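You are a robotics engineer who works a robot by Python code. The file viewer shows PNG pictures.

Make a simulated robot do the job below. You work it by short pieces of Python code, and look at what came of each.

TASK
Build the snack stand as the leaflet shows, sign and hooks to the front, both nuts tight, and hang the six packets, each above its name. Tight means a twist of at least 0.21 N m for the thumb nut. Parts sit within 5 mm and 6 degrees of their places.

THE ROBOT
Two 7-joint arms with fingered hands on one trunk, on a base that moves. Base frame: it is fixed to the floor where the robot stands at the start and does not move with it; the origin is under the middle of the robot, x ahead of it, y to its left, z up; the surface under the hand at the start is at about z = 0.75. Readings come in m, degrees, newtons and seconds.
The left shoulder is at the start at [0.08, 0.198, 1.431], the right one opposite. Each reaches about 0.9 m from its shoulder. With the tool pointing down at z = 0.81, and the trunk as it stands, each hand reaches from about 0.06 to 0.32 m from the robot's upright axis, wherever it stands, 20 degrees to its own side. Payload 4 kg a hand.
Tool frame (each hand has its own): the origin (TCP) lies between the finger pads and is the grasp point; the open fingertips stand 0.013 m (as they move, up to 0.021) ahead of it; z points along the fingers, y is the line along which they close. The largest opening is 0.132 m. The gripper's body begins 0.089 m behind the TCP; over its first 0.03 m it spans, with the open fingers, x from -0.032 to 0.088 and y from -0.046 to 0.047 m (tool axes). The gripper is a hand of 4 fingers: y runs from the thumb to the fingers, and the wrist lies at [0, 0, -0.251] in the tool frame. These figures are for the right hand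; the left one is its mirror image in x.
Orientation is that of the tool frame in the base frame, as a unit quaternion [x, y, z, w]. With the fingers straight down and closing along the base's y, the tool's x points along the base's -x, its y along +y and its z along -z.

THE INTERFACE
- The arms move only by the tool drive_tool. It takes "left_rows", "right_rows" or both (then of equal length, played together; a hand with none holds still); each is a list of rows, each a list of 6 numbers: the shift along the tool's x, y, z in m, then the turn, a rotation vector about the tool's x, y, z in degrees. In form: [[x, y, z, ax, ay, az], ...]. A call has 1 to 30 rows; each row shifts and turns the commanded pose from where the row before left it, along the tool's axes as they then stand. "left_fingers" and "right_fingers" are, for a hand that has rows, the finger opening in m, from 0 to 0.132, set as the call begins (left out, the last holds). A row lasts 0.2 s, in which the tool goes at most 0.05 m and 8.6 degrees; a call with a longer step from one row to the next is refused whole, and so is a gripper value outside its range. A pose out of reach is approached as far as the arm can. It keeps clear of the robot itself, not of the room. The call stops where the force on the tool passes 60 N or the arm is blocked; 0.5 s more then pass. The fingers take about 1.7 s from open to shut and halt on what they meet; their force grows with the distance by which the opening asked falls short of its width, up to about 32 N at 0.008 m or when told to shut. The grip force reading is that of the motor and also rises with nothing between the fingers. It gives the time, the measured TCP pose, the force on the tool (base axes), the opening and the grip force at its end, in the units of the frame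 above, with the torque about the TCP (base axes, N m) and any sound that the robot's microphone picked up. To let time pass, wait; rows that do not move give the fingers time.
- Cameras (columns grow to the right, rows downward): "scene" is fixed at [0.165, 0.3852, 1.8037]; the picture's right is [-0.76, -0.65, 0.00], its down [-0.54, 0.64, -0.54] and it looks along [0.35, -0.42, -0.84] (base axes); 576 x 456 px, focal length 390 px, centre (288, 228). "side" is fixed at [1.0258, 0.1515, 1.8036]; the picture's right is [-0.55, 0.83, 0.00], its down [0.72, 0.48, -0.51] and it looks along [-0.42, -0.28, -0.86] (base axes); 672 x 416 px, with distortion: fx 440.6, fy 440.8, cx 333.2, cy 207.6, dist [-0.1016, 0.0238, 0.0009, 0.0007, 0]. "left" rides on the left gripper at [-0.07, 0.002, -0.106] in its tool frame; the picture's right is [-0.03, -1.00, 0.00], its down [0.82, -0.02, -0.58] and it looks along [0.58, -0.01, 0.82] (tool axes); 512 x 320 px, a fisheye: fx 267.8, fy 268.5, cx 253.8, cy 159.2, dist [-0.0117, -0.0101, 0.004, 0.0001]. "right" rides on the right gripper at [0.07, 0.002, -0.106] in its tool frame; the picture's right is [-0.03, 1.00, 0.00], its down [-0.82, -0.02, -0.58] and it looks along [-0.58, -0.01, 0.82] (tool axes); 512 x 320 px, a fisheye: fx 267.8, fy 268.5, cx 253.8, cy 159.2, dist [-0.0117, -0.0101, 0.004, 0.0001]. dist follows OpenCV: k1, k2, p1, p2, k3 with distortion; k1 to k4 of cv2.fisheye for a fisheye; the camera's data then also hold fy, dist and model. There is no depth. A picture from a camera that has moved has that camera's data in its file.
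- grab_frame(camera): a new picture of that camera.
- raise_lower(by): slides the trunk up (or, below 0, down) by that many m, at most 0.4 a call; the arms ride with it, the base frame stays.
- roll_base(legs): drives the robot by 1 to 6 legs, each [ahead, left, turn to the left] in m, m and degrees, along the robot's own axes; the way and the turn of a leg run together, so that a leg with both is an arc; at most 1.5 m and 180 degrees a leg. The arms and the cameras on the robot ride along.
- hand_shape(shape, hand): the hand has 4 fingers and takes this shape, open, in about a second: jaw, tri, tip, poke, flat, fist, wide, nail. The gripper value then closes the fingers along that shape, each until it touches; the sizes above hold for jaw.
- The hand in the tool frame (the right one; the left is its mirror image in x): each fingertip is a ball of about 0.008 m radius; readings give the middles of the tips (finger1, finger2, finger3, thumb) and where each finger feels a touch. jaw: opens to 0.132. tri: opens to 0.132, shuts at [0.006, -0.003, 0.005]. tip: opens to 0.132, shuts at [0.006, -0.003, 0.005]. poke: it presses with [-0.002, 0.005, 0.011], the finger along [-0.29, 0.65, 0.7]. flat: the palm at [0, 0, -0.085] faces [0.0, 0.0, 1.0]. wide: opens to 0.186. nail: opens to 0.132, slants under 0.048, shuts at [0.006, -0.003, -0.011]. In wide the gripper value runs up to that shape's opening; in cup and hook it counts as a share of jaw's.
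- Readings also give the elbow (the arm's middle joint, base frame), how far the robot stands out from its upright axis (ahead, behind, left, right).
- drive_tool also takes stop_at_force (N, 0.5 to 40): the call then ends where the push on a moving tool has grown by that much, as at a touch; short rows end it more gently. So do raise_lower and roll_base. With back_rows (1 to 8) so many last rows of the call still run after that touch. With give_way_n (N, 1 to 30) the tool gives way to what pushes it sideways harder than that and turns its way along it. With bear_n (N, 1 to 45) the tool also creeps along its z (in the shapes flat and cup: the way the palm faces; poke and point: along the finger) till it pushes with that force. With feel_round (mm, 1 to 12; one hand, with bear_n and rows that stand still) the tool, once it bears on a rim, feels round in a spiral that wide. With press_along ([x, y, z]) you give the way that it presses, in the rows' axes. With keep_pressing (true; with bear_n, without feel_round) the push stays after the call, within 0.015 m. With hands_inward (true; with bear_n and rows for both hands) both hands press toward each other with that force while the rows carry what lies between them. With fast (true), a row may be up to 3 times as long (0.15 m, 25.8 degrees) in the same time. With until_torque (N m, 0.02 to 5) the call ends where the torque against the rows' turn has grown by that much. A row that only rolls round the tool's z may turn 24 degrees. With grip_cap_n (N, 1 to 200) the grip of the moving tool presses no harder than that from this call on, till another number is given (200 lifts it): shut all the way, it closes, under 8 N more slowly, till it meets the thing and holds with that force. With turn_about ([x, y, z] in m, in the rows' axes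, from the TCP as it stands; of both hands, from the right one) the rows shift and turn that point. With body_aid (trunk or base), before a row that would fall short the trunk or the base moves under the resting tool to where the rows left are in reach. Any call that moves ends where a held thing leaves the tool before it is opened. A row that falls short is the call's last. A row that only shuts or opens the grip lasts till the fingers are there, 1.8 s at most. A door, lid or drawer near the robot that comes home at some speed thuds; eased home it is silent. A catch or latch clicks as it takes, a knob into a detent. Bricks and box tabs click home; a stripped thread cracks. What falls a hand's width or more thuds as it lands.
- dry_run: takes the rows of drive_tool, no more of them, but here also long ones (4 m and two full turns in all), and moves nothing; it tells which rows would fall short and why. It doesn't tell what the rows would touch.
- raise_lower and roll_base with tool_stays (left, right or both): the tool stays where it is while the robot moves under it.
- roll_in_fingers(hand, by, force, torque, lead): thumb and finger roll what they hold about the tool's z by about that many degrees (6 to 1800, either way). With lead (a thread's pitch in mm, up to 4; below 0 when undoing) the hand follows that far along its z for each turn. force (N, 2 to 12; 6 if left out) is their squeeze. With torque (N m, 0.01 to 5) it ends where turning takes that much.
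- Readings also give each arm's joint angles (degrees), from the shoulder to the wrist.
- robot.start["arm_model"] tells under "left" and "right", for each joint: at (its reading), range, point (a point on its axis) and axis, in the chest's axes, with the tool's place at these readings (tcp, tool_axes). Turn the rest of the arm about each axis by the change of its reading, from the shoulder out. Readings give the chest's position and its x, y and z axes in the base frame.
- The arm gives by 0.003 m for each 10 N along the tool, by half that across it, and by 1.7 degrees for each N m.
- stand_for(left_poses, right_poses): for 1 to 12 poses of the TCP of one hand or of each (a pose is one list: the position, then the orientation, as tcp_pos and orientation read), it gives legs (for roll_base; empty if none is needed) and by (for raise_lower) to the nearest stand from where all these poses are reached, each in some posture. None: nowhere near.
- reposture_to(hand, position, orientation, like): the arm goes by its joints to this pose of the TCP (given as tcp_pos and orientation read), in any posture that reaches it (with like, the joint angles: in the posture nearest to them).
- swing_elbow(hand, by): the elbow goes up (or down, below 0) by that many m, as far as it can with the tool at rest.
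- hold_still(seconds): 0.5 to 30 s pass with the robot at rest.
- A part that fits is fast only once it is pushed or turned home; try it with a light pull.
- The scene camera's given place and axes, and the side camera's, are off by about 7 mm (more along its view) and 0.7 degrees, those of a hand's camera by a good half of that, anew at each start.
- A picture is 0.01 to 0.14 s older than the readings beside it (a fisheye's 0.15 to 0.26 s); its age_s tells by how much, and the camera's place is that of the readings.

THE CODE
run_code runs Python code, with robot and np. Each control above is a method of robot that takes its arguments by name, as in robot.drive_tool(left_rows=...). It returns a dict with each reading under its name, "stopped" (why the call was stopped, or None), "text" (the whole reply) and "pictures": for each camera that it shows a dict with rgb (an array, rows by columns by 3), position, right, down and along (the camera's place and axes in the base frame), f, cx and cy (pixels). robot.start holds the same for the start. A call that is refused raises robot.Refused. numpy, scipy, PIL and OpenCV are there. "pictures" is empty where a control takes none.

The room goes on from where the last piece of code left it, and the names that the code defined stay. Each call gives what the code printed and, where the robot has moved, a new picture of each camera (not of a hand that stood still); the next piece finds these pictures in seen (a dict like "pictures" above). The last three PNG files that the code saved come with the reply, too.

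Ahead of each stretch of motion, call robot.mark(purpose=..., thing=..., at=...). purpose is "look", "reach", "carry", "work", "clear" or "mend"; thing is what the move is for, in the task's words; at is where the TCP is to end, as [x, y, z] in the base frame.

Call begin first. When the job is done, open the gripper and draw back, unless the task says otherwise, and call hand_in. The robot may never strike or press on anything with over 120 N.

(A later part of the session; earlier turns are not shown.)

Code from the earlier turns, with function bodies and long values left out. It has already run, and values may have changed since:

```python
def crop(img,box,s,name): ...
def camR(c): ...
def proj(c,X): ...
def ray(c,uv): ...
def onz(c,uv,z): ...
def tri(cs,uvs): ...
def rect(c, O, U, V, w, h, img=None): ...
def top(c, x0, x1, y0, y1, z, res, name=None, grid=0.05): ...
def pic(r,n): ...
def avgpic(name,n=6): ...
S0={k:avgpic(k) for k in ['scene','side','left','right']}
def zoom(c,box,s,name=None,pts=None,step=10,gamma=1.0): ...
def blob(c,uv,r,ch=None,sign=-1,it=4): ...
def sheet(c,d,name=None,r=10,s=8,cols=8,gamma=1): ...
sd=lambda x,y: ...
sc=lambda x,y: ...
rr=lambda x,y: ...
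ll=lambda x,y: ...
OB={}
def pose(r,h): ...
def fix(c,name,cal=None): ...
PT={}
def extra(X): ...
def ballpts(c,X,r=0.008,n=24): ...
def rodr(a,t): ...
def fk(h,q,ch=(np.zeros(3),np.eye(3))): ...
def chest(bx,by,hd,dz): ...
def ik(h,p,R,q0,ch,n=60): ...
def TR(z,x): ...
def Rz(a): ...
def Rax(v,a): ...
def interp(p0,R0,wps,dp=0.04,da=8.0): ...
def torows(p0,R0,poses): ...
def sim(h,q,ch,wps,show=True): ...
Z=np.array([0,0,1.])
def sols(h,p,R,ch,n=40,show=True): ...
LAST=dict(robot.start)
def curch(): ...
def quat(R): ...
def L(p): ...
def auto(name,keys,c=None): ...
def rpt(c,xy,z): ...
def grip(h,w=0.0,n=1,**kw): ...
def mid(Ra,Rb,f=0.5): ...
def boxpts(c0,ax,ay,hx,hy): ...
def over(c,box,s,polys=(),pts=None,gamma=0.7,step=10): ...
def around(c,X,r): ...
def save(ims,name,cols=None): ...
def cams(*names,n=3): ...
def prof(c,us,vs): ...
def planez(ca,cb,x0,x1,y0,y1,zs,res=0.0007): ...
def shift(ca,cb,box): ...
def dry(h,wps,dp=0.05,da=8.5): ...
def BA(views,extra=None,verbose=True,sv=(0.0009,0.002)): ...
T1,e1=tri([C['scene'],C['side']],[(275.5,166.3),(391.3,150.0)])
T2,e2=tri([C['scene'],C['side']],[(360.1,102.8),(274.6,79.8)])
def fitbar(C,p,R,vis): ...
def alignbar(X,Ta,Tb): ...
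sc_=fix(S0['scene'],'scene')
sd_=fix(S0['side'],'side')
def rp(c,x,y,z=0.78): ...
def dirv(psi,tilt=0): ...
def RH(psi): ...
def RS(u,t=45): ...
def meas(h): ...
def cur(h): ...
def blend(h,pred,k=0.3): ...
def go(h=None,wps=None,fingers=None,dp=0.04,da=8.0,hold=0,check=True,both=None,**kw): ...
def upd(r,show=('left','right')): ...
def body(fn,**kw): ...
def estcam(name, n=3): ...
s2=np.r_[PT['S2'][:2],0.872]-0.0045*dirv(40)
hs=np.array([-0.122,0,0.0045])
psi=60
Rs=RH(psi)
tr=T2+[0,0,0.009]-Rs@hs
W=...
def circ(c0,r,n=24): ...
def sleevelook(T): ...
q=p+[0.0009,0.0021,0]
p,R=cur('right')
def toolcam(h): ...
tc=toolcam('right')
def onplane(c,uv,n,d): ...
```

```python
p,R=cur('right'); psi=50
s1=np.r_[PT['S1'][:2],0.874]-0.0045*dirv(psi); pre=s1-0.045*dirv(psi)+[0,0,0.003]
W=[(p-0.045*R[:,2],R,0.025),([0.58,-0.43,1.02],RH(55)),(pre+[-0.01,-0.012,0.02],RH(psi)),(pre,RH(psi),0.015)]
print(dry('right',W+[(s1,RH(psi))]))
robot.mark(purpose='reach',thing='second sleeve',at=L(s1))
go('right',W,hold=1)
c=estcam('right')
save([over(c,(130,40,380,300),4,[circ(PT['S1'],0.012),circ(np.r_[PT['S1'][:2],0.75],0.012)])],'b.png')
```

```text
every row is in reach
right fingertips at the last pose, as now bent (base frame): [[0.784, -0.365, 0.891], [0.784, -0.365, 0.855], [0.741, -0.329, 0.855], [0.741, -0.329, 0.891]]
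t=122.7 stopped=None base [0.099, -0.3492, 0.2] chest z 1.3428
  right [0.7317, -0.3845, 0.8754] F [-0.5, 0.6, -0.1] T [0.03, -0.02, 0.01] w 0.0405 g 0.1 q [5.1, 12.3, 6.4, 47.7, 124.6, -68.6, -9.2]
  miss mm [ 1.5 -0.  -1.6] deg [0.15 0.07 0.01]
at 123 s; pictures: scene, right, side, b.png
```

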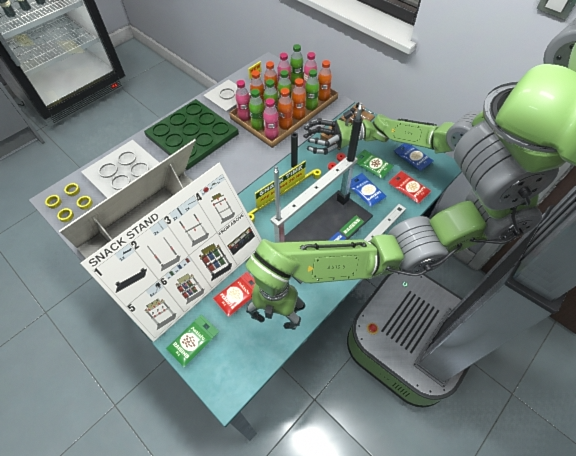

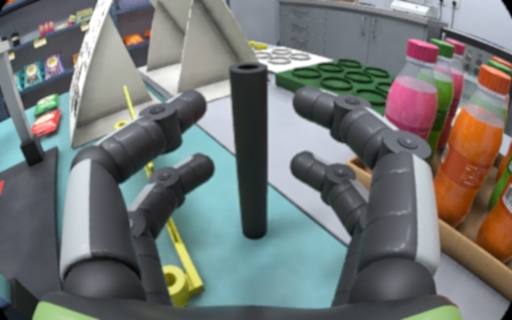

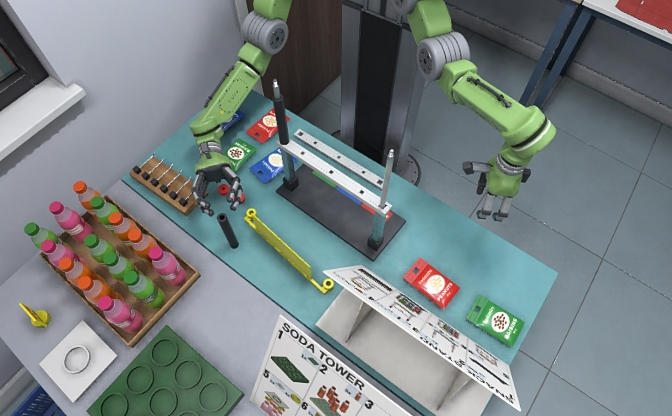

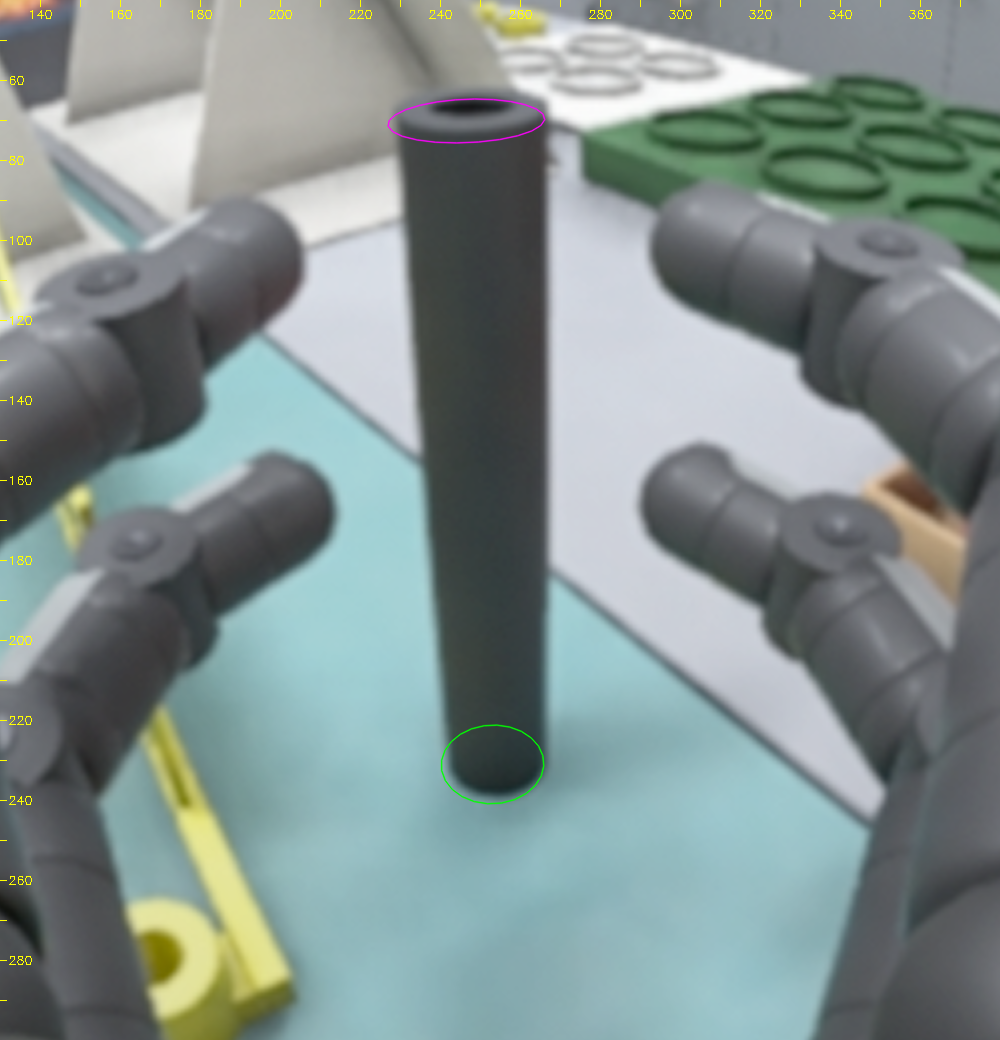

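```python
go('right',[(s1+[0.0003,-0.0003,0.0005],RH(psi))],dp=0.012)
grip('right',0.0)
hs=np.array([-0.1225,0,0.0045])
psi2=55; Rs=RH(psi2); tl=T1+[0,0,0.009]-Rs@hs
robot.mark(purpose='carry',thing='second sleeve',at=L(tl-[0,0,0.21]))
W=[(s1+[0,0,0.04],RH(psi),0.015),([0.72,-0.34,1.12],RH(52)),([0.66,-0.27,1.305],Rs),(tl+[0.005,-0.015,0.012],Rs),(tl,Rs,0.008)]
Wx=W+[(tl-[0,0,0.215],Rs),(tl-[0,0,0.21]-0.04*dirv(psi2),Rs)]
sim('right',LAST['right_joint angles'],curch(),Wx); t=dry('right',Wx); print(t)
if t.startswith('every'):
    go('right',W,hold=2); C=sleevelook(T1)
```

```text
t=123.9 stopped=None base [0.099, -0.3492, 0.2] chest z 1.3428
  right [0.7598, -0.3514, 0.8752] F [0.6, -0.7, 0.4] T [-0.03, 0.01, 0.02] w 0.0405 g 0.1 q [0.0, 21.6, 2.0, 38.9, 128.9, -64.7, -16.6]
  miss mm [ 0.4 -1.1  0.7] deg [0.07 0.03 0.09]
t=125.6 stopped=None base [0.099, -0.3492, 0.2] chest z 1.3428
  right [0.7594, -0.3516, 0.8753] F [-0.04, 0.08, 0.02] T [0.04, 0.01, -0.04] w 0.021 g 20.1 q [0.0, 21.5, 2.1, 39.0, 128.8, -64.7, -16.5]
  * right_touch [[0.018, 0.0109, 0.0056], [-0.0172, 0.0117, 0.0049], [-0.0184, -0.0101, 0.0033], [0.0193, -0.0117, 0.0025]]
  tips [[0.0173, 0.0165, 0.004], [-0.0177, 0.0161, 0.005], [-0.0175, -0.0153, 0.004], [0.018, -0.016, 0.0041]]
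[ 0.759 -0.35   0.914] [  0  12  10  50 120 -61  -5] err 0.000 elbow [ 0.32 -0.54  1.04]
[ 0.72 -0.34  1.12] [ -1 -10  40  81  92 -63  42] err 0.000 elbow [ 0.27 -0.54  1.05]
[ 0.66  -0.27   1.305] [-11 -13  62  90  72 -73  79] err 0.000 elbow [ 0.29 -0.52  1.1 ]
[ 0.562 -0.055  1.302] [-50  -8  62  83  21 -55 100] err 0.000 elbow [ 0.27 -0.44  1.11]
[ 0.557 -0.04   1.29 ] [-52  -8  60  82  18 -52 101] err 0.000 elbow [ 0.26 -0.44  1.1 ]
[ 0.557 -0.04   1.075] [-52 -12  38  77  16 -15  82] err 0.000 elbow [ 0.23 -0.49  1.04]
[ 0.534 -0.073  1.08 ] [-52 -20  40  85  17 -17  82] err 0.000 elbow [ 0.2  -0.52  1.04]
every row is in reach
right fingertips at the last pose, as now bent (base frame): [[0.55, -0.079, 1.096], [0.55, -0.078, 1.06], [0.523, -0.06, 1.06], [0.523, -0.06, 1.096]]
t=131.1 stopped=None base [0.099, -0.3492, 0.2] chest z 1.3421
  right [0.5589, -0.0386, 1.2885] F [0.09, -0.12, -0.51] T [0.02, 0.01, -0.01] w 0.0209 g 20.0 q [-52.1, -6.9, 59.6, 81.6, 17.6, -51.7, 100.9]
  * right_touch [[0.018, 0.0108, 0.0044], [-0.0184, 0.0107, 0.0044], [-0.0184, -0.0113, 0.0041], [0.0189, -0.0107, 0.0028]]
  miss mm [ 1.7  1.7 -1.6] deg [-0.07  0.14  0.09]
[ 0.56018002 -0.03616462  1.1671408 ] [ 0.55975651 -0.03663377  1.15863449]
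at 131 s; pictures: scene, right, side, a.png
```

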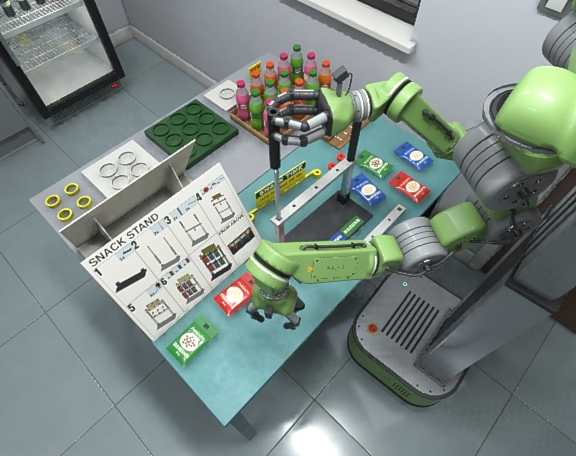

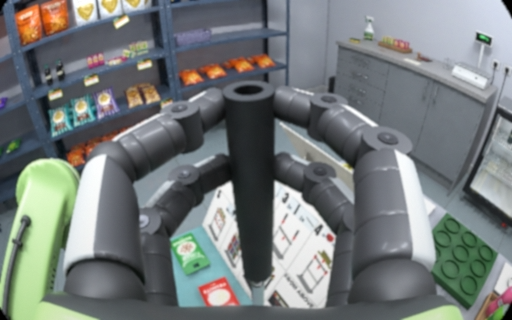

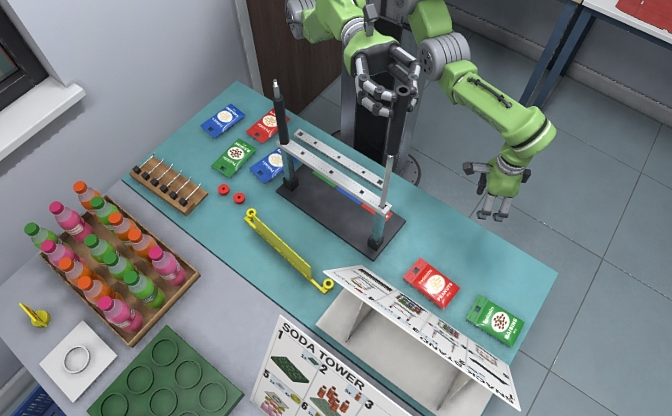

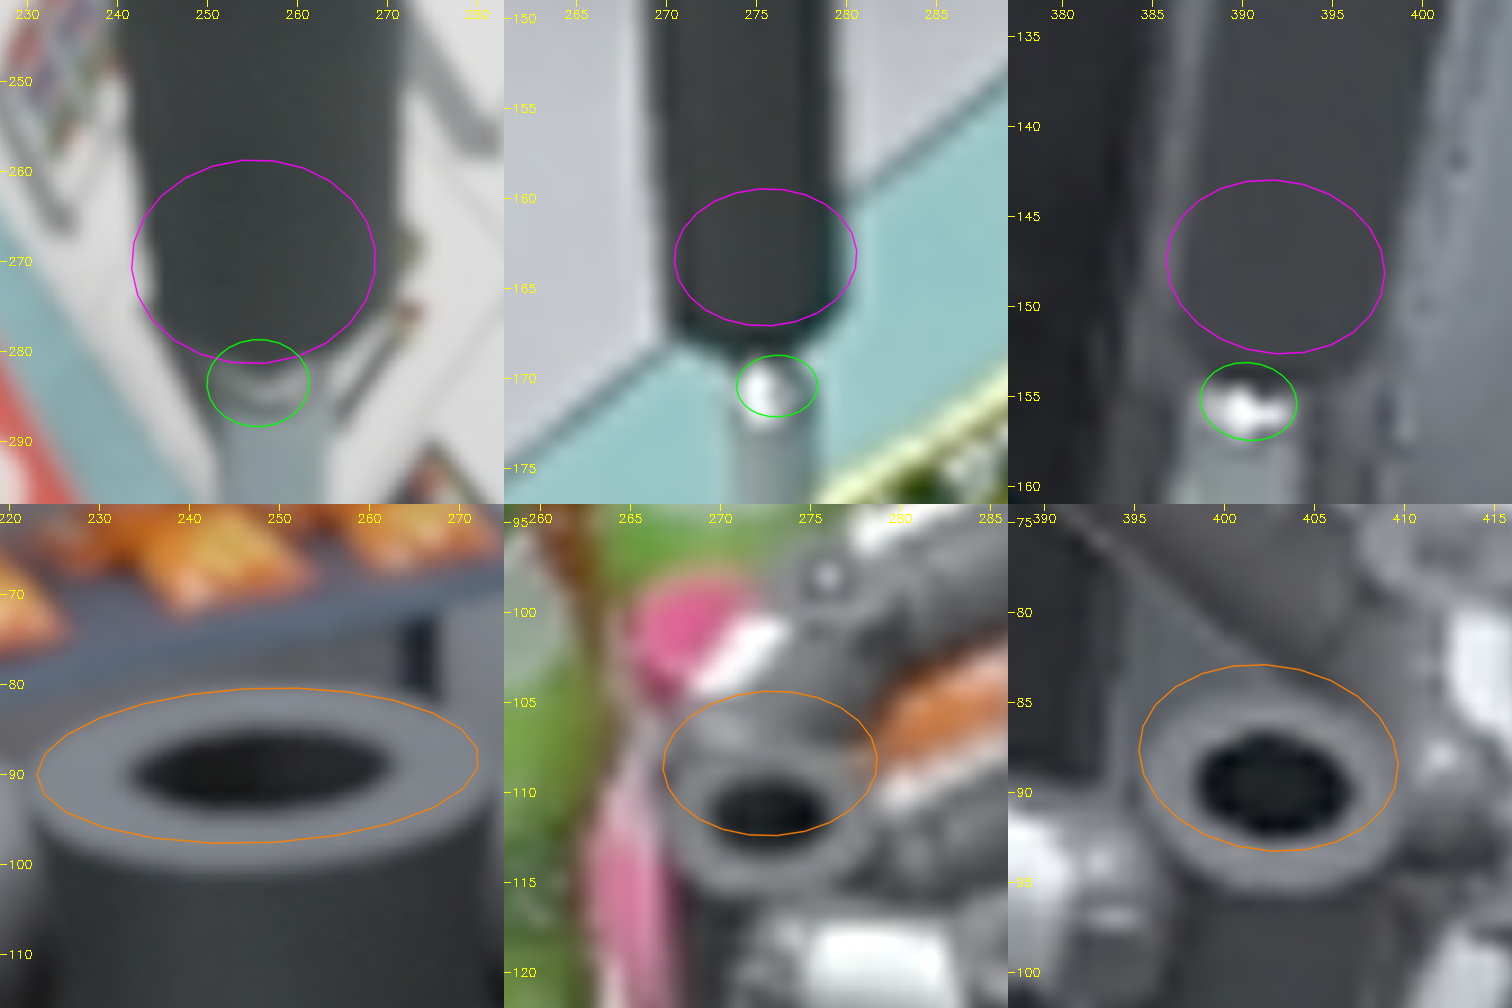

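```python
tp,e=tri([C['scene'],C['side']],[(272.7,111.3),(402.7,89.5)]); print(tp,e)
p,R=cur('right'); q=p+[-0.0005,-0.0014,0]
r=go('right',[(q,R,0.003),(q-[0,0,0.04],R,0.004)],stop_at_force=3,hold=2)
```

```text
[ 0.55900576 -0.03513661  1.31146497] [array([ 0.3, -0.4]), array([0.3, 0.5])]
t=133.8 stopped=None base [0.099, -0.3492, 0.2] chest z 1.3421
  right [0.5571, -0.0399, 1.2478] F [0.03, 0.36, -0.85] T [0.03, -0.01, -0.01] w 0.021 g 19.8 q [-52.0, -10.1, 56.2, 82.8, 16.5, -45.3, 98.3]
  * right_touch [[0.0181, 0.0105, 0.0049], [-0.0183, 0.0102, 0.0051], [-0.0174, -0.0107, 0.0045], [0.0194, -0.0106, 0.0044]]
  miss mm [-0.1  1.3 -1.8] deg [-0.09  0.17  0.1 ]
at 134 s; pictures: scene, right, side
```

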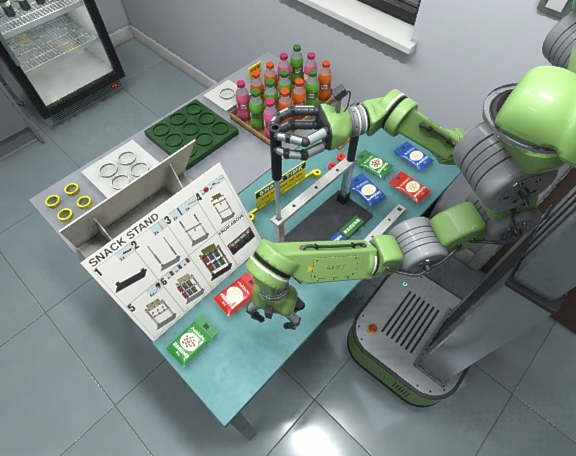

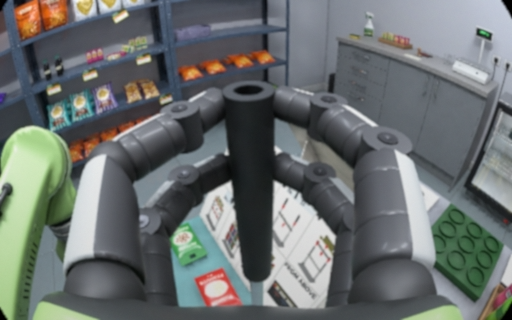

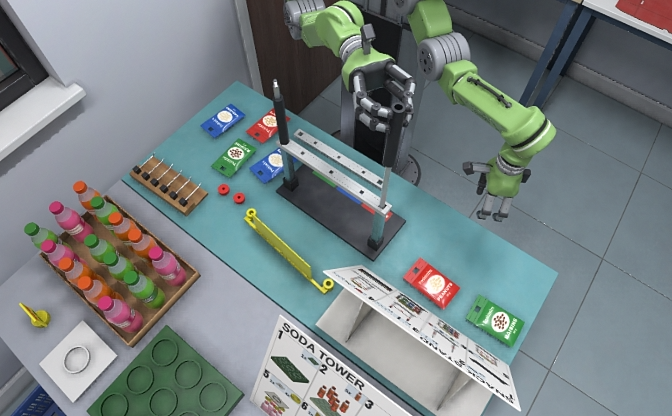

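```python
p,R=cur('right')
go('right',[(np.r_[p[:2],1.098],R,0.018)])
p,R=cur('right')
go('right',[(p-[0,0,0.025],R,0.003)],stop_at_force=4)
p,R=cur('right')
robot.mark(purpose='clear',thing='second sleeve',at=L(p-0.04*R[:,2]))
grip('right',0.040)
uB=PT['B1']-PT['B5']; uB[2]=0; uB/=np.linalg.norm(uB); RBr=TR(-Z,uB); gB=np.r_[PT['B3'][:2],0.7645]
W=[(p-0.04*R[:,2],R,0.02),([0.47,-0.16,1.0],mid(R,RBr,0.35)),([0.40,-0.25,0.86],mid(R,RBr,0.85)),(gB+[0,0,0.05],RBr),(gB+[0,0,0.028],RBr,0.012)]
sim('right',LAST['right_joint angles'],curch(),W); t=dry('right',W+[(gB,RBr)]); print(t)
if t.startswith('every'):
    robot.mark(purpose='reach',thing='upper bar',at=L(gB))
    go('right',W,hold=1)
    c=estcam('right'); top(c,0.34,0.42,-0.44,-0.22,0.762,0.0002,'a.png',grid=0.01); print(PT['B3'],PT['B4'],PT['B5'])
```

```text
t=135.9 stopped=None base [0.099, -0.3492, 0.2] chest z 1.3421
  right [0.5568, -0.041, 1.0976] F [0.3, 0.6, -0.9] T [0.01, 0.0, -0.03] w 0.021 g 19.5 q [-51.9, -13.0, 41.3, 78.0, 15.4, -19.1, 84.8]
  * right_touch [[0.018, 0.0113, 0.0058], [-0.0178, 0.0107, 0.0042], [-0.0187, -0.0105, 0.004], [0.0189, -0.0102, 0.0037]]
  miss mm [-0.4 -0.2 -0.4] deg [0.12 0.12 0.03]
t=137.8 stopped=stopped in row 7 (right hand): the force on the tool changed by as much as was asked; the  base [0.0991, -0.3492, 0.2] chest z 1.3421
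  right [0.5583, -0.0406, 1.0855] F [-0.1, 0.5, 1.1] T [0.03, 0.02, -0.02] w 0.021 g 19.5 q [-51.8, -12.5, 39.9, 77.0, 16.4, -17.1, 82.8]
  * right_touch [[0.0178, 0.0107, 0.005], [-0.0175, 0.0114, 0.0046], [-0.0182, -0.0106, 0.003], [0.0193, -0.0111, 0.0028]]
  miss mm [ 1.2  0.3 12.6] deg [0.01 0.05 0.09]
t=139.1 stopped=None base [0.099, -0.3492, 0.2] chest z 1.3421
  right [0.558, -0.0409, 1.0853] F [0.04, 0.19, 0.68] T [0.03, 0.03, 0.03] w 0.0411 g 0.0 q [-51.8, -12.5, 39.9, 77.0, 16.4, -17.1, 82.7]
  tips [[0.018, 0.0281, 0.006], [-0.0191, 0.0272, 0.005], [-0.0174, -0.0276, 0.0041], [0.0188, -0.0268, 0.0054]]
[ 0.535 -0.073  1.086] [-51 -21  41  85  19 -18  81] err 0.000 elbow [ 0.2  -0.52  1.04]
[ 0.47 -0.16  1.  ] [-45 -38  52  97  35 -63  81] err 0.000 elbow [ 0.16 -0.56  1.06]
[ 0.4  -0.25  0.86] [ -50  -36   62   78   40 -110   93] err 0.000 elbow [ 0.18 -0.54  1.07]
[ 0.379 -0.268  0.814] [ -54  -30   60   66   40 -118   97] err 0.000 elbow [ 0.2  -0.52  1.07]
[ 0.379 -0.268  0.792] [ -54  -28   57   64   38 -114   95] err 0.000 elbow [ 0.2  -0.52  1.06]
every row is in reach
right fingertips at the last pose, as now bent (base frame): [[0.408, -0.252, 0.759], [0.404, -0.288, 0.759], [0.349, -0.285, 0.759], [0.353, -0.248, 0.758]]
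t=143.1 stopped=None base [0.099, -0.3492, 0.2] chest z 1.3421
  right [0.3789, -0.2693, 0.7926] F [-0.6, -0.4, -0.1] T [-0.01, 0.0, 0.0] w 0.0409 g 0.0 q [-54.4, -29.4, 59.5, 62.0, 36.6, -112.7, 95.1]
  miss mm [-0.6 -1.5  0.1] deg [-0.25 -0.07 -0.22]
[ 0.37949697 -0.26783195  0.76225003] [ 0.37419378 -0.35589697  0.76215366] [ 0.37101906 -0.41289029  0.76219775]
at 143 s; pictures: scene, right, side, a.png
```

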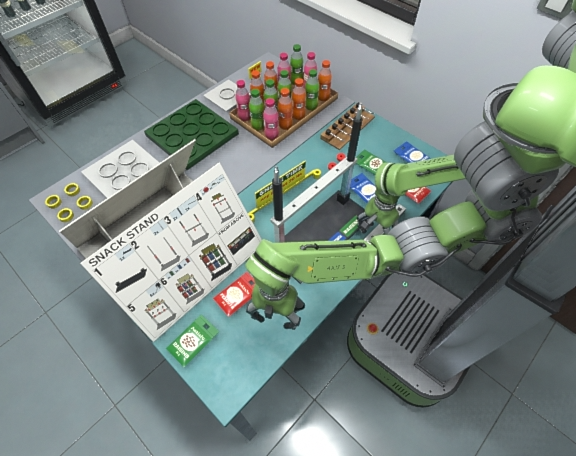

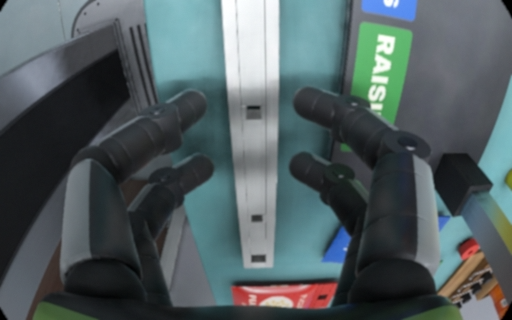

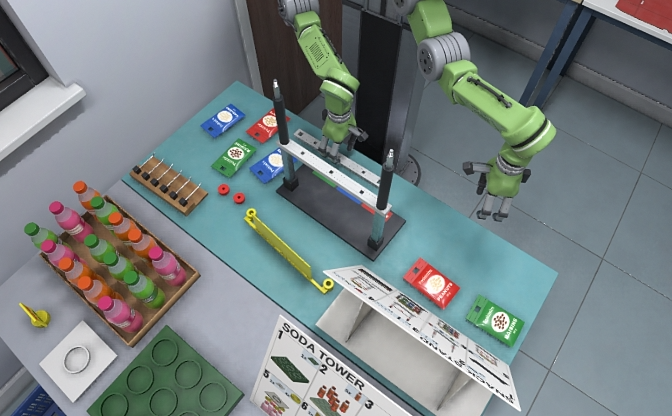

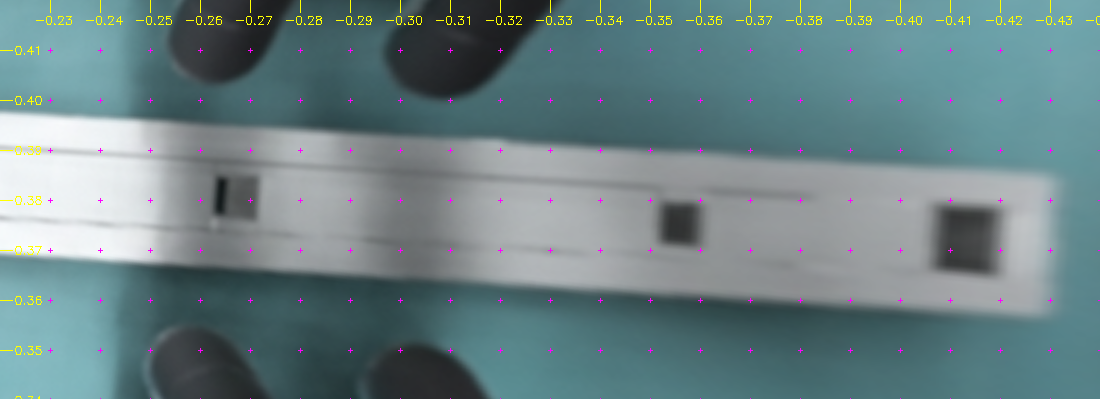

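```python
g=gB+[0.001,0.0003,0]
go('right',[(g+[0,0,0.008],RBr,0.01),(g-[0,0,0.001],RBr,0.003)],stop_at_force=2.5)
grip('right',0.0,grip_cap_n=200)
M=(T1+T2)/2; RB=TR(-Z,T1-T2)
robot.mark(purpose='carry',thing='upper bar',at=L([M[0],M[1],1.121]))
p,R=cur('right')
go('right',[(p+[0,0,0.015],R,0.008),(p+[0.015,0.03,0.09],R,0.03)])
body('raise_lower',by=LAST['trunk travel left (down, up)'][1])
W=[([0.45,-0.17,1.05],RB),([0.485,-0.16,1.19],RB),([M[0]-0.005,M[1],1.191],RB,0.025),([M[0],M[1],1.181],RB,0.008)]
t=dry('right',W+[([M[0],M[1],1.115],RB)]); print(t)
if t.startswith('every'):
    go('right',W,hold=2)
    C=cams('scene','side'); p,R=cur('right')
    save([over(C[k],around(C[k],T,16),14,[boxpts(p+R@[o,0,0.001],R[:,0],R[:,1],0.0065,0.0065)],pts=T,step=5) for T,o in ((T1,0.145),(T2,-0.145)) for k in('scene','side')],'b.png',2)
```

```text
t=145.3 stopped=stopped in row 6 (right hand): the force on the tool changed by as much as was asked; the  base [0.099, -0.3492, 0.2] chest z 1.3423
  right [0.3799, -0.2678, 0.7649] F [0.7, -0.1, 1.8] T [-0.03, 0.0, -0.01] w 0.0414 g 0.2 q [-54.4, -26.5, 55.2, 59.6, 33.8, -107.0, 92.4]
  * right_touch [[0.0196, 0.0275, 0.0139], None, [-0.0162, -0.0277, 0.0148], None]
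  miss mm [-0.6 -0.3  1.4] deg [-0.17 -0.16 -0.38]
t=146.0 stopped=None base [0.099, -0.3492, 0.2] chest z 1.3423
  right [0.3799, -0.2675, 0.7651] F [-0.05, -0.1, 2.44] T [0.01, -0.02, -0.01] w 0.0272 g 0.0 q [-54.4, -26.5, 55.2, 59.6, 33.8, -107.0, 92.4]
  * right_touch [[0.0203, 0.0197, 0.0112], None, None, [0.0179, -0.0188, 0.0103]]
  tips [[0.0184, 0.022, 0.0049], [-0.0183, 0.022, 0.0043], [-0.0182, -0.0219, 0.0046], [0.0189, -0.021, 0.0052]]
t=147.5 stopped=None base [0.099, -0.3492, 0.2] chest z 1.3423
  right [0.3951, -0.2387, 0.8529] F [-0.1, -0.5, -1.6] T [0.01, 0.01, 0.02] w 0.0244 g 31.7 q [-55.1, -26.0, 68.2, 57.2, 42.6, -123.4, 101.8]
  * right_touch [[0.0181, 0.0153, 0.0044], [-0.0177, 0.0156, 0.0041], [-0.0179, -0.0133, 0.004], [0.0185, -0.013, 0.0041]]
  miss mm [ 0.2 -0.9 -2. ] deg [-0.08 -0.08 -0.19]
t=149.2 stopped=None base [0.099, -0.3492, 0.2] chest z 1.4275
  left [0.4013, 0.1602, 1.0221] F [-1.0, -0.2, -0.3] T [-0.04, 0.02, 0.02] w 0.0453 g 0.0 q [54.4, -26.6, 79.1, 57.6, 55.3, -141.6, 25.4]
  right [0.3948, -0.2373, 0.9403] F [-0.2, 0.2, -1.6] T [0.03, 0.0, 0.05] w 0.0244 g 31.8 q [-55.1, -25.9, 68.3, 57.3, 43.0, -124.0, 102.1]
  * right_touch [[0.0184, 0.0153, 0.0047], [-0.0174, 0.016, 0.0033], [-0.018, -0.0126, 0.0033], [0.0189, -0.0126, 0.0034]]
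every row is in reach
right fingertips at the last pose, as now bent (base frame): [[0.568, -0.166, 1.112], [0.566, -0.202, 1.112], [0.529, -0.199, 1.112], [0.532, -0.162, 1.112]]
t=152.4 stopped=None base [0.099, -0.3492, 0.2] chest z 1.4272
  right [0.5473, -0.1828, 1.1809] F [0.07, -0.26, -1.45] T [-0.01, 0.01, 0.0] w 0.0244 g 31.5 q [-44.4, 21.1, 77.8, 17.1, 66.4, -155.1, 115.3]
  * right_touch [[0.018, 0.0148, 0.0031], [-0.0176, 0.0149, 0.0042], [-0.0177, -0.0126, 0.0042], [0.0184, -0.0138, 0.0038]]
  miss mm [-0.1 -1.5 -0.1] deg [ 0.32 -0.18  0.44]
at 152 s; pictures: scene, right, left, side, b.png
```

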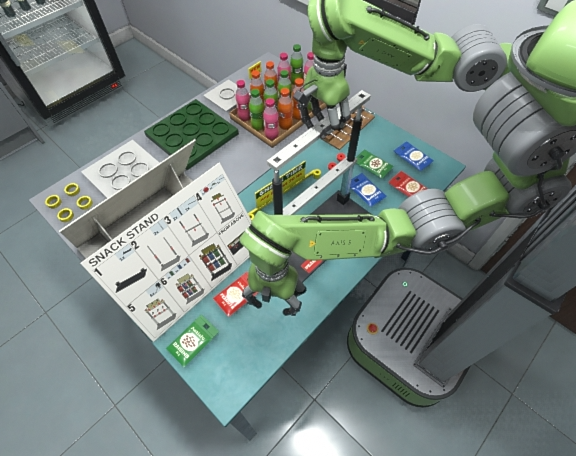

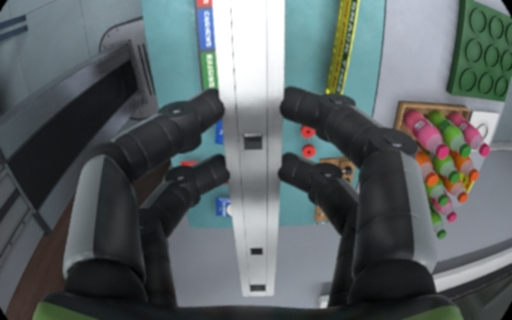

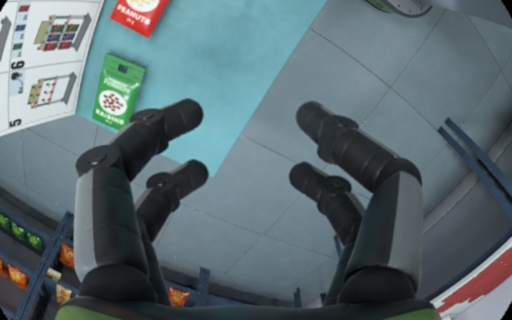

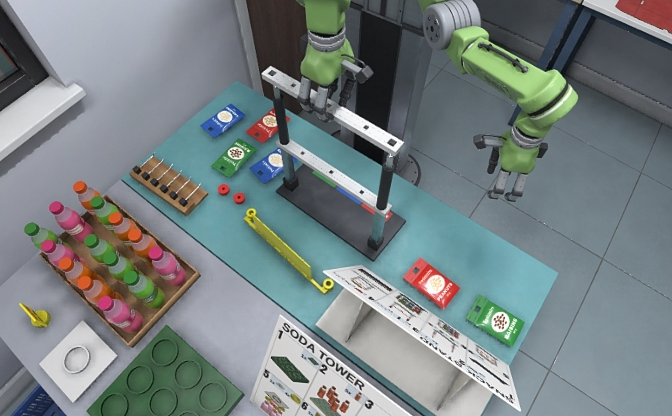

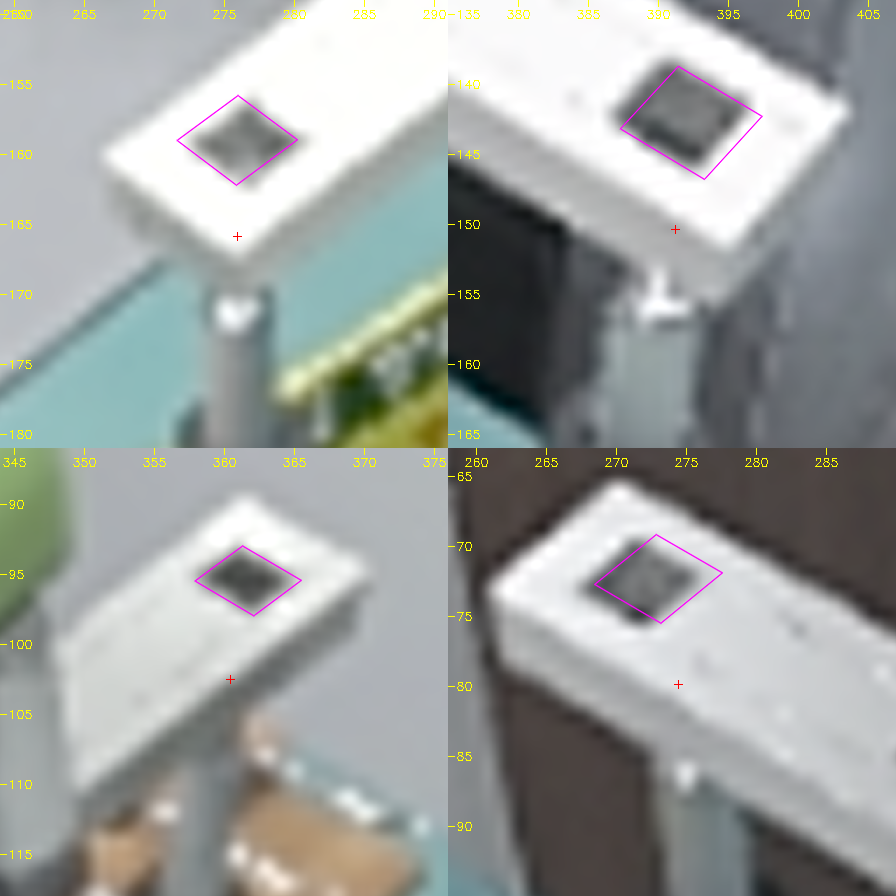

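```python
def grip(h,w=0.0,n=1,**kw): 
    r=upd(robot.drive_tool(**{h+'_rows':[[0.]*6]*n,h+'_fingers':w},**kw),(h,))
    if w==0 and r[h+'_gripper_force']<3:
        r=upd(robot.drive_tool(**{h+'_rows':[[0.]*6]*3}),(h,))
    print('  tips',r[h+'_fingertips']); return r
T1,_=tri([C['scene'],C['side']],[(275.5,166.3),(391.3,150.0)]); T2,_=tri([C['scene'],C['side']],[(360.1,102.8),(274.6,79.8)]); print(T1,T2)
X=fitbar(C,p,R,{'scene':[0,1,4],'side':[0,1,3,4]})
print(X[0]-T1,X[4]-T2)
d,yaw=alignbar(X,T1,T2); print(d,yaw)
if np.linalg.norm(d)<0.005:
    R2=Rz(yaw)@R
    r=go('right',[(p+d-[0,0,0.003],R2,0.003),(p+d-[0,0,0.075],R2,0.004)],stop_at_force=4)
```

```text
[ 0.55955991 -0.03598928  1.15878211] [ 0.53502044 -0.32500179  1.15912575]
fit [ 0.3 -0.1  0.2 -0.3  0.1 -0.3  0.1  0.1  0.   0.3  0.3  0.1  0.1  0.1] [ 0.4 -2.1 -1.2] [0.53 0.  ]
[-0.00113013 -0.0032392   0.02022071] [ 0.00196859 -0.00343254  0.01935657]
[-0.00041923  0.00333587  0.        ] -0.6132691484976046
t=156.5 stopped=stopped in row 18 (right hand): the force on the tool changed by as much as was asked; the base [0.099, -0.3492, 0.2] chest z 1.4277
  right [0.5488, -0.1786, 1.1252] F [-0.7, -0.1, 0.8] T [0.01, -0.01, -0.01] w 0.0246 g 31.7 q [-44.7, 16.9, 72.5, 21.6, 56.8, -143.5, 107.0]
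  * right_touch [[0.0176, 0.0154, 0.0041], [-0.0181, 0.0153, 0.0043], [-0.0181, -0.0128, 0.0032], [0.0184, -0.0133, 0.0035]]
  miss mm [ 1.9 -0.2 19.2] deg [ 0.31  0.12 -0.05]
at 156 s; pictures: scene, right, side
```

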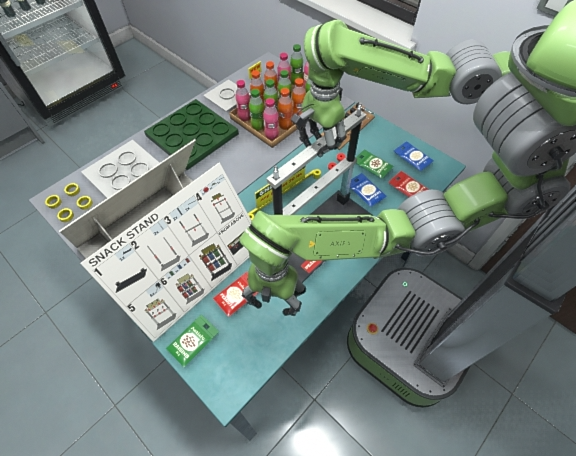

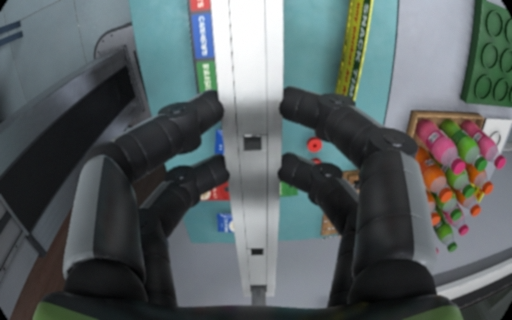

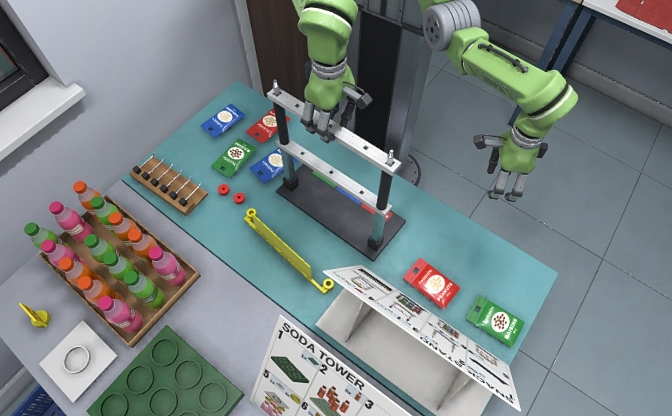

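```python
p,R=cur('right')
robot.mark(purpose='clear',thing='upper bar',at=L(p+[0,0,0.05]))
grip('right',0.040)
SG1,_=tri([fix(S0['scene'],'scene'),fix(S0['side'],'side')],[rp(sc_,0.768,-0.151),rp(sd_,0.712,-0.136)]); SG2,_=tri([fix(S0['scene'],'scene'),fix(S0['side'],'side')],[rp(sc_,0.730,-0.371),rp(sd_,0.674,-0.355)])
PT['R1']=onz(fix(S0['side'],'side'),[OB['side']['R1']],PT['R2'][2])[0]
us=(SG1-SG2)/0.209+(PT['R1']-PT['R2'])/0.29; us[2]=0; us/=np.linalg.norm(us); print(SG1,SG2,PT['R1'],PT['R2'],us)
RSg=RS(us,40); gS=SG2+0.05*us; gS[2]=0.820
robot.mark(purpose='reach',thing='sign',at=L(gS))
W=[(p+[0,0,0.045],R,0.025),([0.63,-0.24,1.19],mid(R,RSg,0.7)),([0.69,-0.28,1.12],RSg),(gS+[0,-0.005,0.145],RSg)]
go('right',W)
body('raise_lower',by=-0.085)
C=cams('scene','side','right')
pts=np.array([SG1,SG2,PT['R1'],PT['R2'],PT['N1']])
save([over(C['right'],(100,0,400,320),3,pts=pts)],'a.png')
def barfit(C,z,vis):
    M=np.r_[(T1+T2)[:2]/2,z+0.001]; return fitbar(C,M,TR(-Z,T1-T2),vis)
XU=barfit(C,1.121,{'scene':[1,2,3],'side':[1,2,3]}); print(XU)
```

```text
t=157.7 stopped=None base [0.0991, -0.3492, 0.2] chest z 1.4277
  right [0.5488, -0.1793, 1.1238] F [-0.3, 0.04, 0.59] T [0.01, -0.02, 0.0] w 0.042 g 0.1 q [-44.6, 16.7, 72.6, 21.6, 56.8, -143.5, 106.9]
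  tips [[0.0184, 0.0281, 0.005], [-0.0178, 0.0276, 0.0043], [-0.0181, -0.0276, 0.0045], [0.0174, -0.0291, 0.0054]]
[ 0.73105726 -0.11778099  0.84278572] [ 0.69551591 -0.32367233  0.84291272] [ 0.72004738 -0.07419888  0.77285228] [ 0.66972429 -0.35930631  0.77285228] [0.17196149 0.98510367 0.        ]
t=160.9 stopped=None base [0.0991, -0.3492, 0.2] chest z 1.4255
  right [0.7021, -0.2805, 0.966] F [0.1, -0.3, -0.5] T [0.01, 0.04, 0.02] w 0.0425 g 0.1 q [-11.8, 13.3, 41.8, 34.8, 64.7, -90.4, 43.5]
  miss mm [-2.  -1.1  1. ] deg [-0.17 -0.23  0.14]
t=162.4 stopped=None base [0.0991, -0.3492, 0.2] chest z 1.3441
  left [0.4018, 0.1601, 0.9375] F [0.0, -0.2, -0.9] T [0.05, 0.01, -0.01] w 0.0453 g 0.0 q [54.6, -26.4, 78.2, 58.5, 55.6, -141.9, 25.5]
  right [0.7026, -0.2796, 0.8796] F [0.3, 0.0, 0.4] T [0.02, -0.02, 0.0] w 0.0425 g 0.0 q [-11.9, 14.2, 38.9, 36.9, 64.7, -90.6, 43.8]
fit [ 0.2 -0.2  0.3 -0.2  0.1 -0.2  0.1  0.2  0.2  0.2  0.1  0.2] [-0.3  0.2  1.5] [-0.11 -0.07]
[[ 0.55955801 -0.03583423  1.12233904]
 [ 0.55463082 -0.09262083  1.12240892]
 [ 0.54702393 -0.18029137  1.12251682]
 [ 0.53941704 -0.26796191  1.12262471]
 [ 0.53448985 -0.32474851  1.1226946 ]]
at 162 s; pictures: scene, right, left, side, a.png
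```

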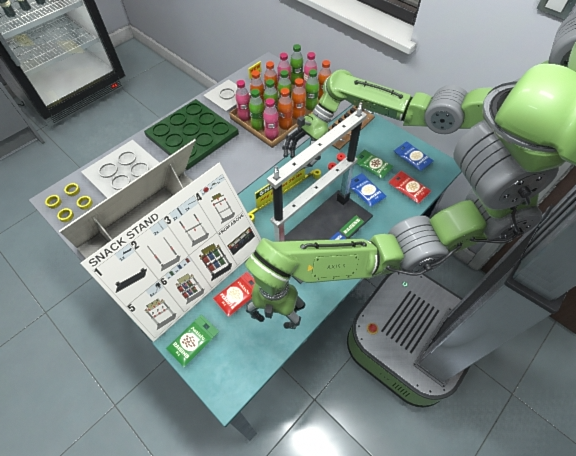

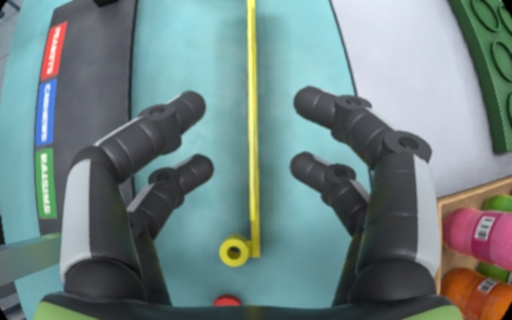

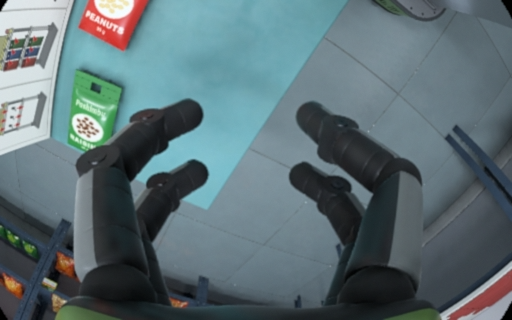

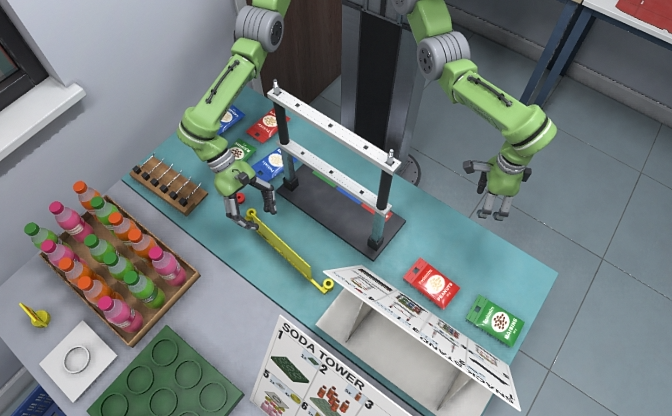

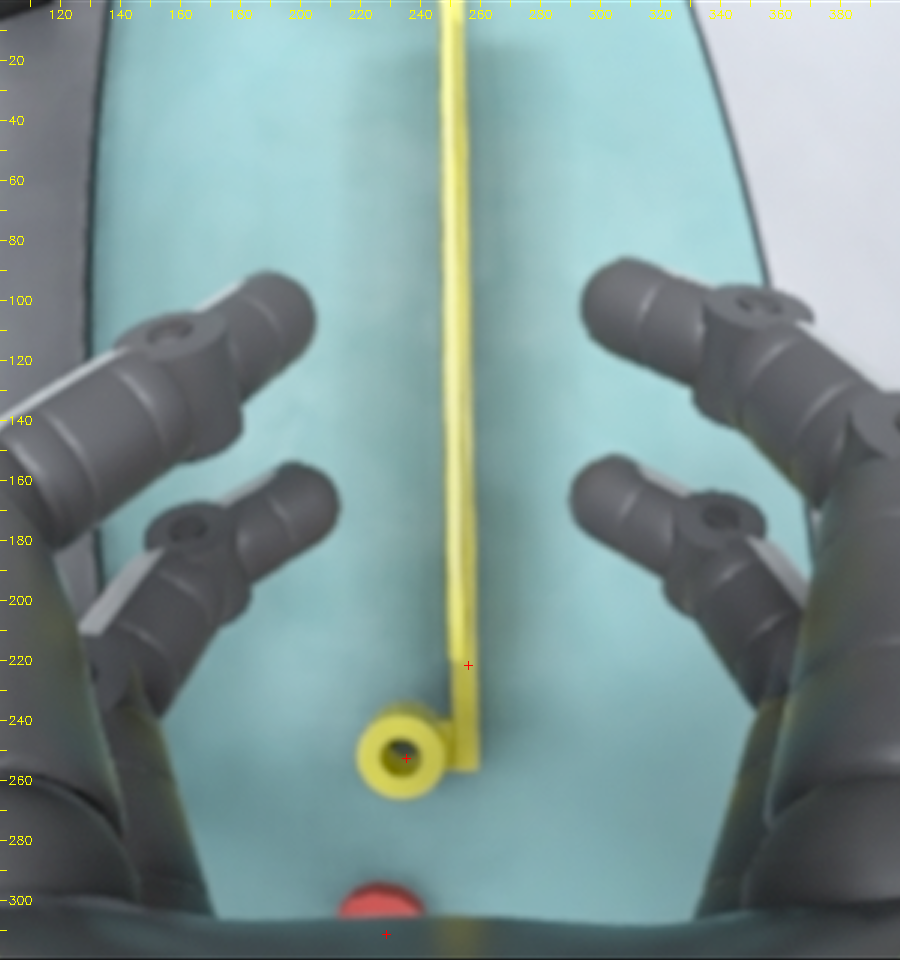

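```python
p,R=cur('right')
go('right',[(p+[0.0002,0.004,-0.06],RSg)],dp=0.015,fingers=0.02)
grip('right',0.0)
c=estcam('right'); p,R=cur('right')
print('ring',blob(c,proj(c,PT['R2'])[0],9),proj(c,PT['R2']))
```

```text
t=163.8 stopped=None base [0.099, -0.3492, 0.2] chest z 1.344
  right [0.7037, -0.2758, 0.8204] F [0.6, -0.3, 0.5] T [-0.02, -0.02, -0.01] w 0.0199 g 0.1 q [-12.3, 21.0, 27.6, 31.3, 62.9, -80.5, 33.6]
  miss mm [ 0.9 -0.2  0.8] deg [-0.06  0.04  0.07]
t=165.1 stopped=None base [0.099, -0.3492, 0.2] chest z 1.344
  right [0.7034, -0.2761, 0.8201] F [0.06, -0.32, -0.12] T [-0.05, -0.01, -0.01] w 0.0001 g 32.0 q [-12.3, 20.9, 27.6, 31.4, 62.8, -80.5, 33.6]
  * right_touch [[0.0182, 0.001, 0.0052], [-0.0177, 0.0022, 0.0045], [-0.0182, -0.0014, 0.0039], [0.0189, -0.0022, 0.0042]]
  tips [[0.0185, 0.0059, 0.0051], [-0.0181, 0.0068, 0.005], [-0.0189, -0.0062, 0.005], [0.0186, -0.0063, 0.0043]]
ring [230.26608228 276.2708493 ] [[228.2881694  279.64479174]]
at 165 s; pictures: scene, right, side
```

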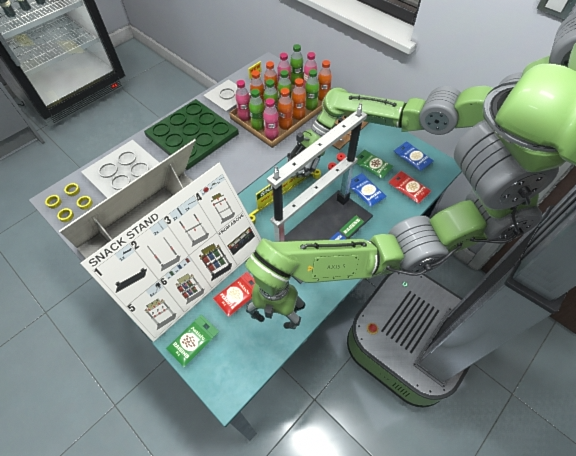

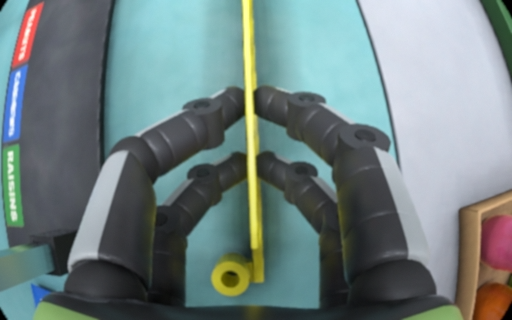

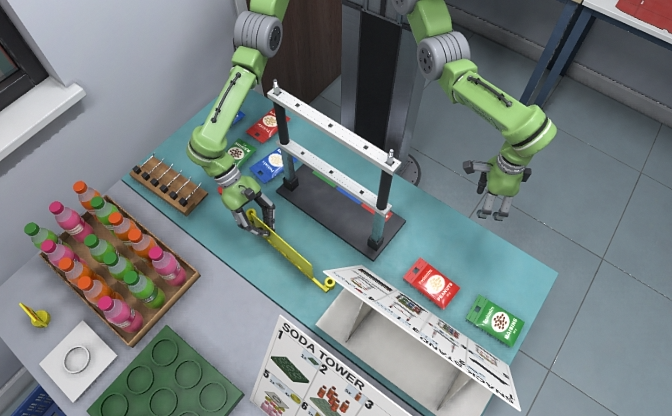

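```python
p,R=cur('right'); r1=R.T@(PT['R1']-p); r2=R.T@(PT['R2']-p)
a=T1-T2; b=PT['R1']-PT['R2']; Rt=Rz(np.degrees(np.arctan2(a[1],a[0])-np.arctan2(b[1],b[0])))@R
ts=(T1+T2)/2+[0,0,0.009+0.023]-Rt@((r1+r2)/2)
robot.mark(purpose='carry',thing='sign',at=L(ts-[0,0,0.045]))
go('right',[(p+[0,-0.003,0.02],R,0.01),(p+[-0.01,-0.02,0.13],R,0.035)])
body('raise_lower',by=LAST['trunk travel left (down, up)'][1])
W=[([0.655,-0.265,ts[2]+0.008],Rt),(ts+[0.006,0,0.01],Rt,0.03),(ts,Rt,0.008)]
t=dry('right',W+[(ts-[0,0,0.05],Rt)]); print(t)
if t.startswith('every'):
    go('right',W,hold=2)
    C=cams('scene','side'); C['right']=estcam('right'); p,R=cur('right')
    save([over(C[k],around(C[k],p+R@o,16),14,[circ(p+R@o,0.0062)],pts=T,step=5) for T,o in ((T1,r1),(T2,r2)) for k in('scene','side','right')],'b.png',3)
```

```text
t=167.0 stopped=None base [0.099, -0.3492, 0.2] chest z 1.344
  right [0.6911, -0.2956, 0.9493] F [0.7, 0.4, -1.0] T [-0.08, 0.08, 0.0] w 0.0001 g 31.7 q [-10.3, 7.2, 52.6, 40.5, 69.5, -103.0, 54.5]
  * right_touch [[0.0179, 0.0016, 0.0053], [-0.0177, 0.002, 0.0043], [-0.0179, -0.0012, 0.0041], [0.0188, -0.001, 0.0046]]
  miss mm [-2.   0.1 -0.5] deg [ 0.12  0.22 -0.04]
t=168.6 stopped=None base [0.099, -0.3492, 0.2] chest z 1.428
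  left [0.4027, 0.1616, 1.0237] F [-0.6, 1.3, 0.6] T [-0.02, 0.02, 0.01] w 0.0453 g 0.0 q [54.5, -26.6, 79.1, 57.7, 55.6, -142.0, 25.6]
  right [0.6926, -0.297, 1.0367] F [0.8, 0.3, -0.7] T [-0.04, -0.01, 0.0] w 0.0001 g 32.0 q [-10.2, 7.2, 52.7, 40.8, 69.8, -103.6, 54.9]
  * right_touch [[0.0179, 0.0021, 0.0049], [-0.0184, 0.0019, 0.0043], [-0.0182, -0.0013, 0.0038], [0.0192, -0.0006, 0.0037]]
every row is in reach
right fingertips at the last pose, as now bent (base frame): [[0.567, -0.222, 1.195], [0.565, -0.25, 1.173], [0.554, -0.249, 1.173], [0.555, -0.221, 1.196]]
t=171.6 stopped=None base [0.0991, -0.3492, 0.2] chest z 1.4264
  right [0.5602, -0.2378, 1.2376] F [-0.18, -0.11, -1.38] T [-0.08, 0.02, -0.01] w 0.0001 g 32.4 q [-21.6, -14.6, 94.8, 47.9, 84.0, -131.2, 91.2]
  * right_touch [[0.0175, 0.0022, 0.0051], [-0.0175, 0.0016, 0.0044], [-0.0173, -0.0015, 0.0051], [0.0197, -0.0012, 0.0049]]
  miss mm [-0.5  0.6 -0.3] deg [-0.16 -0.05 -0.13]
at 172 s; pictures: scene, right, left, side, b.png
```

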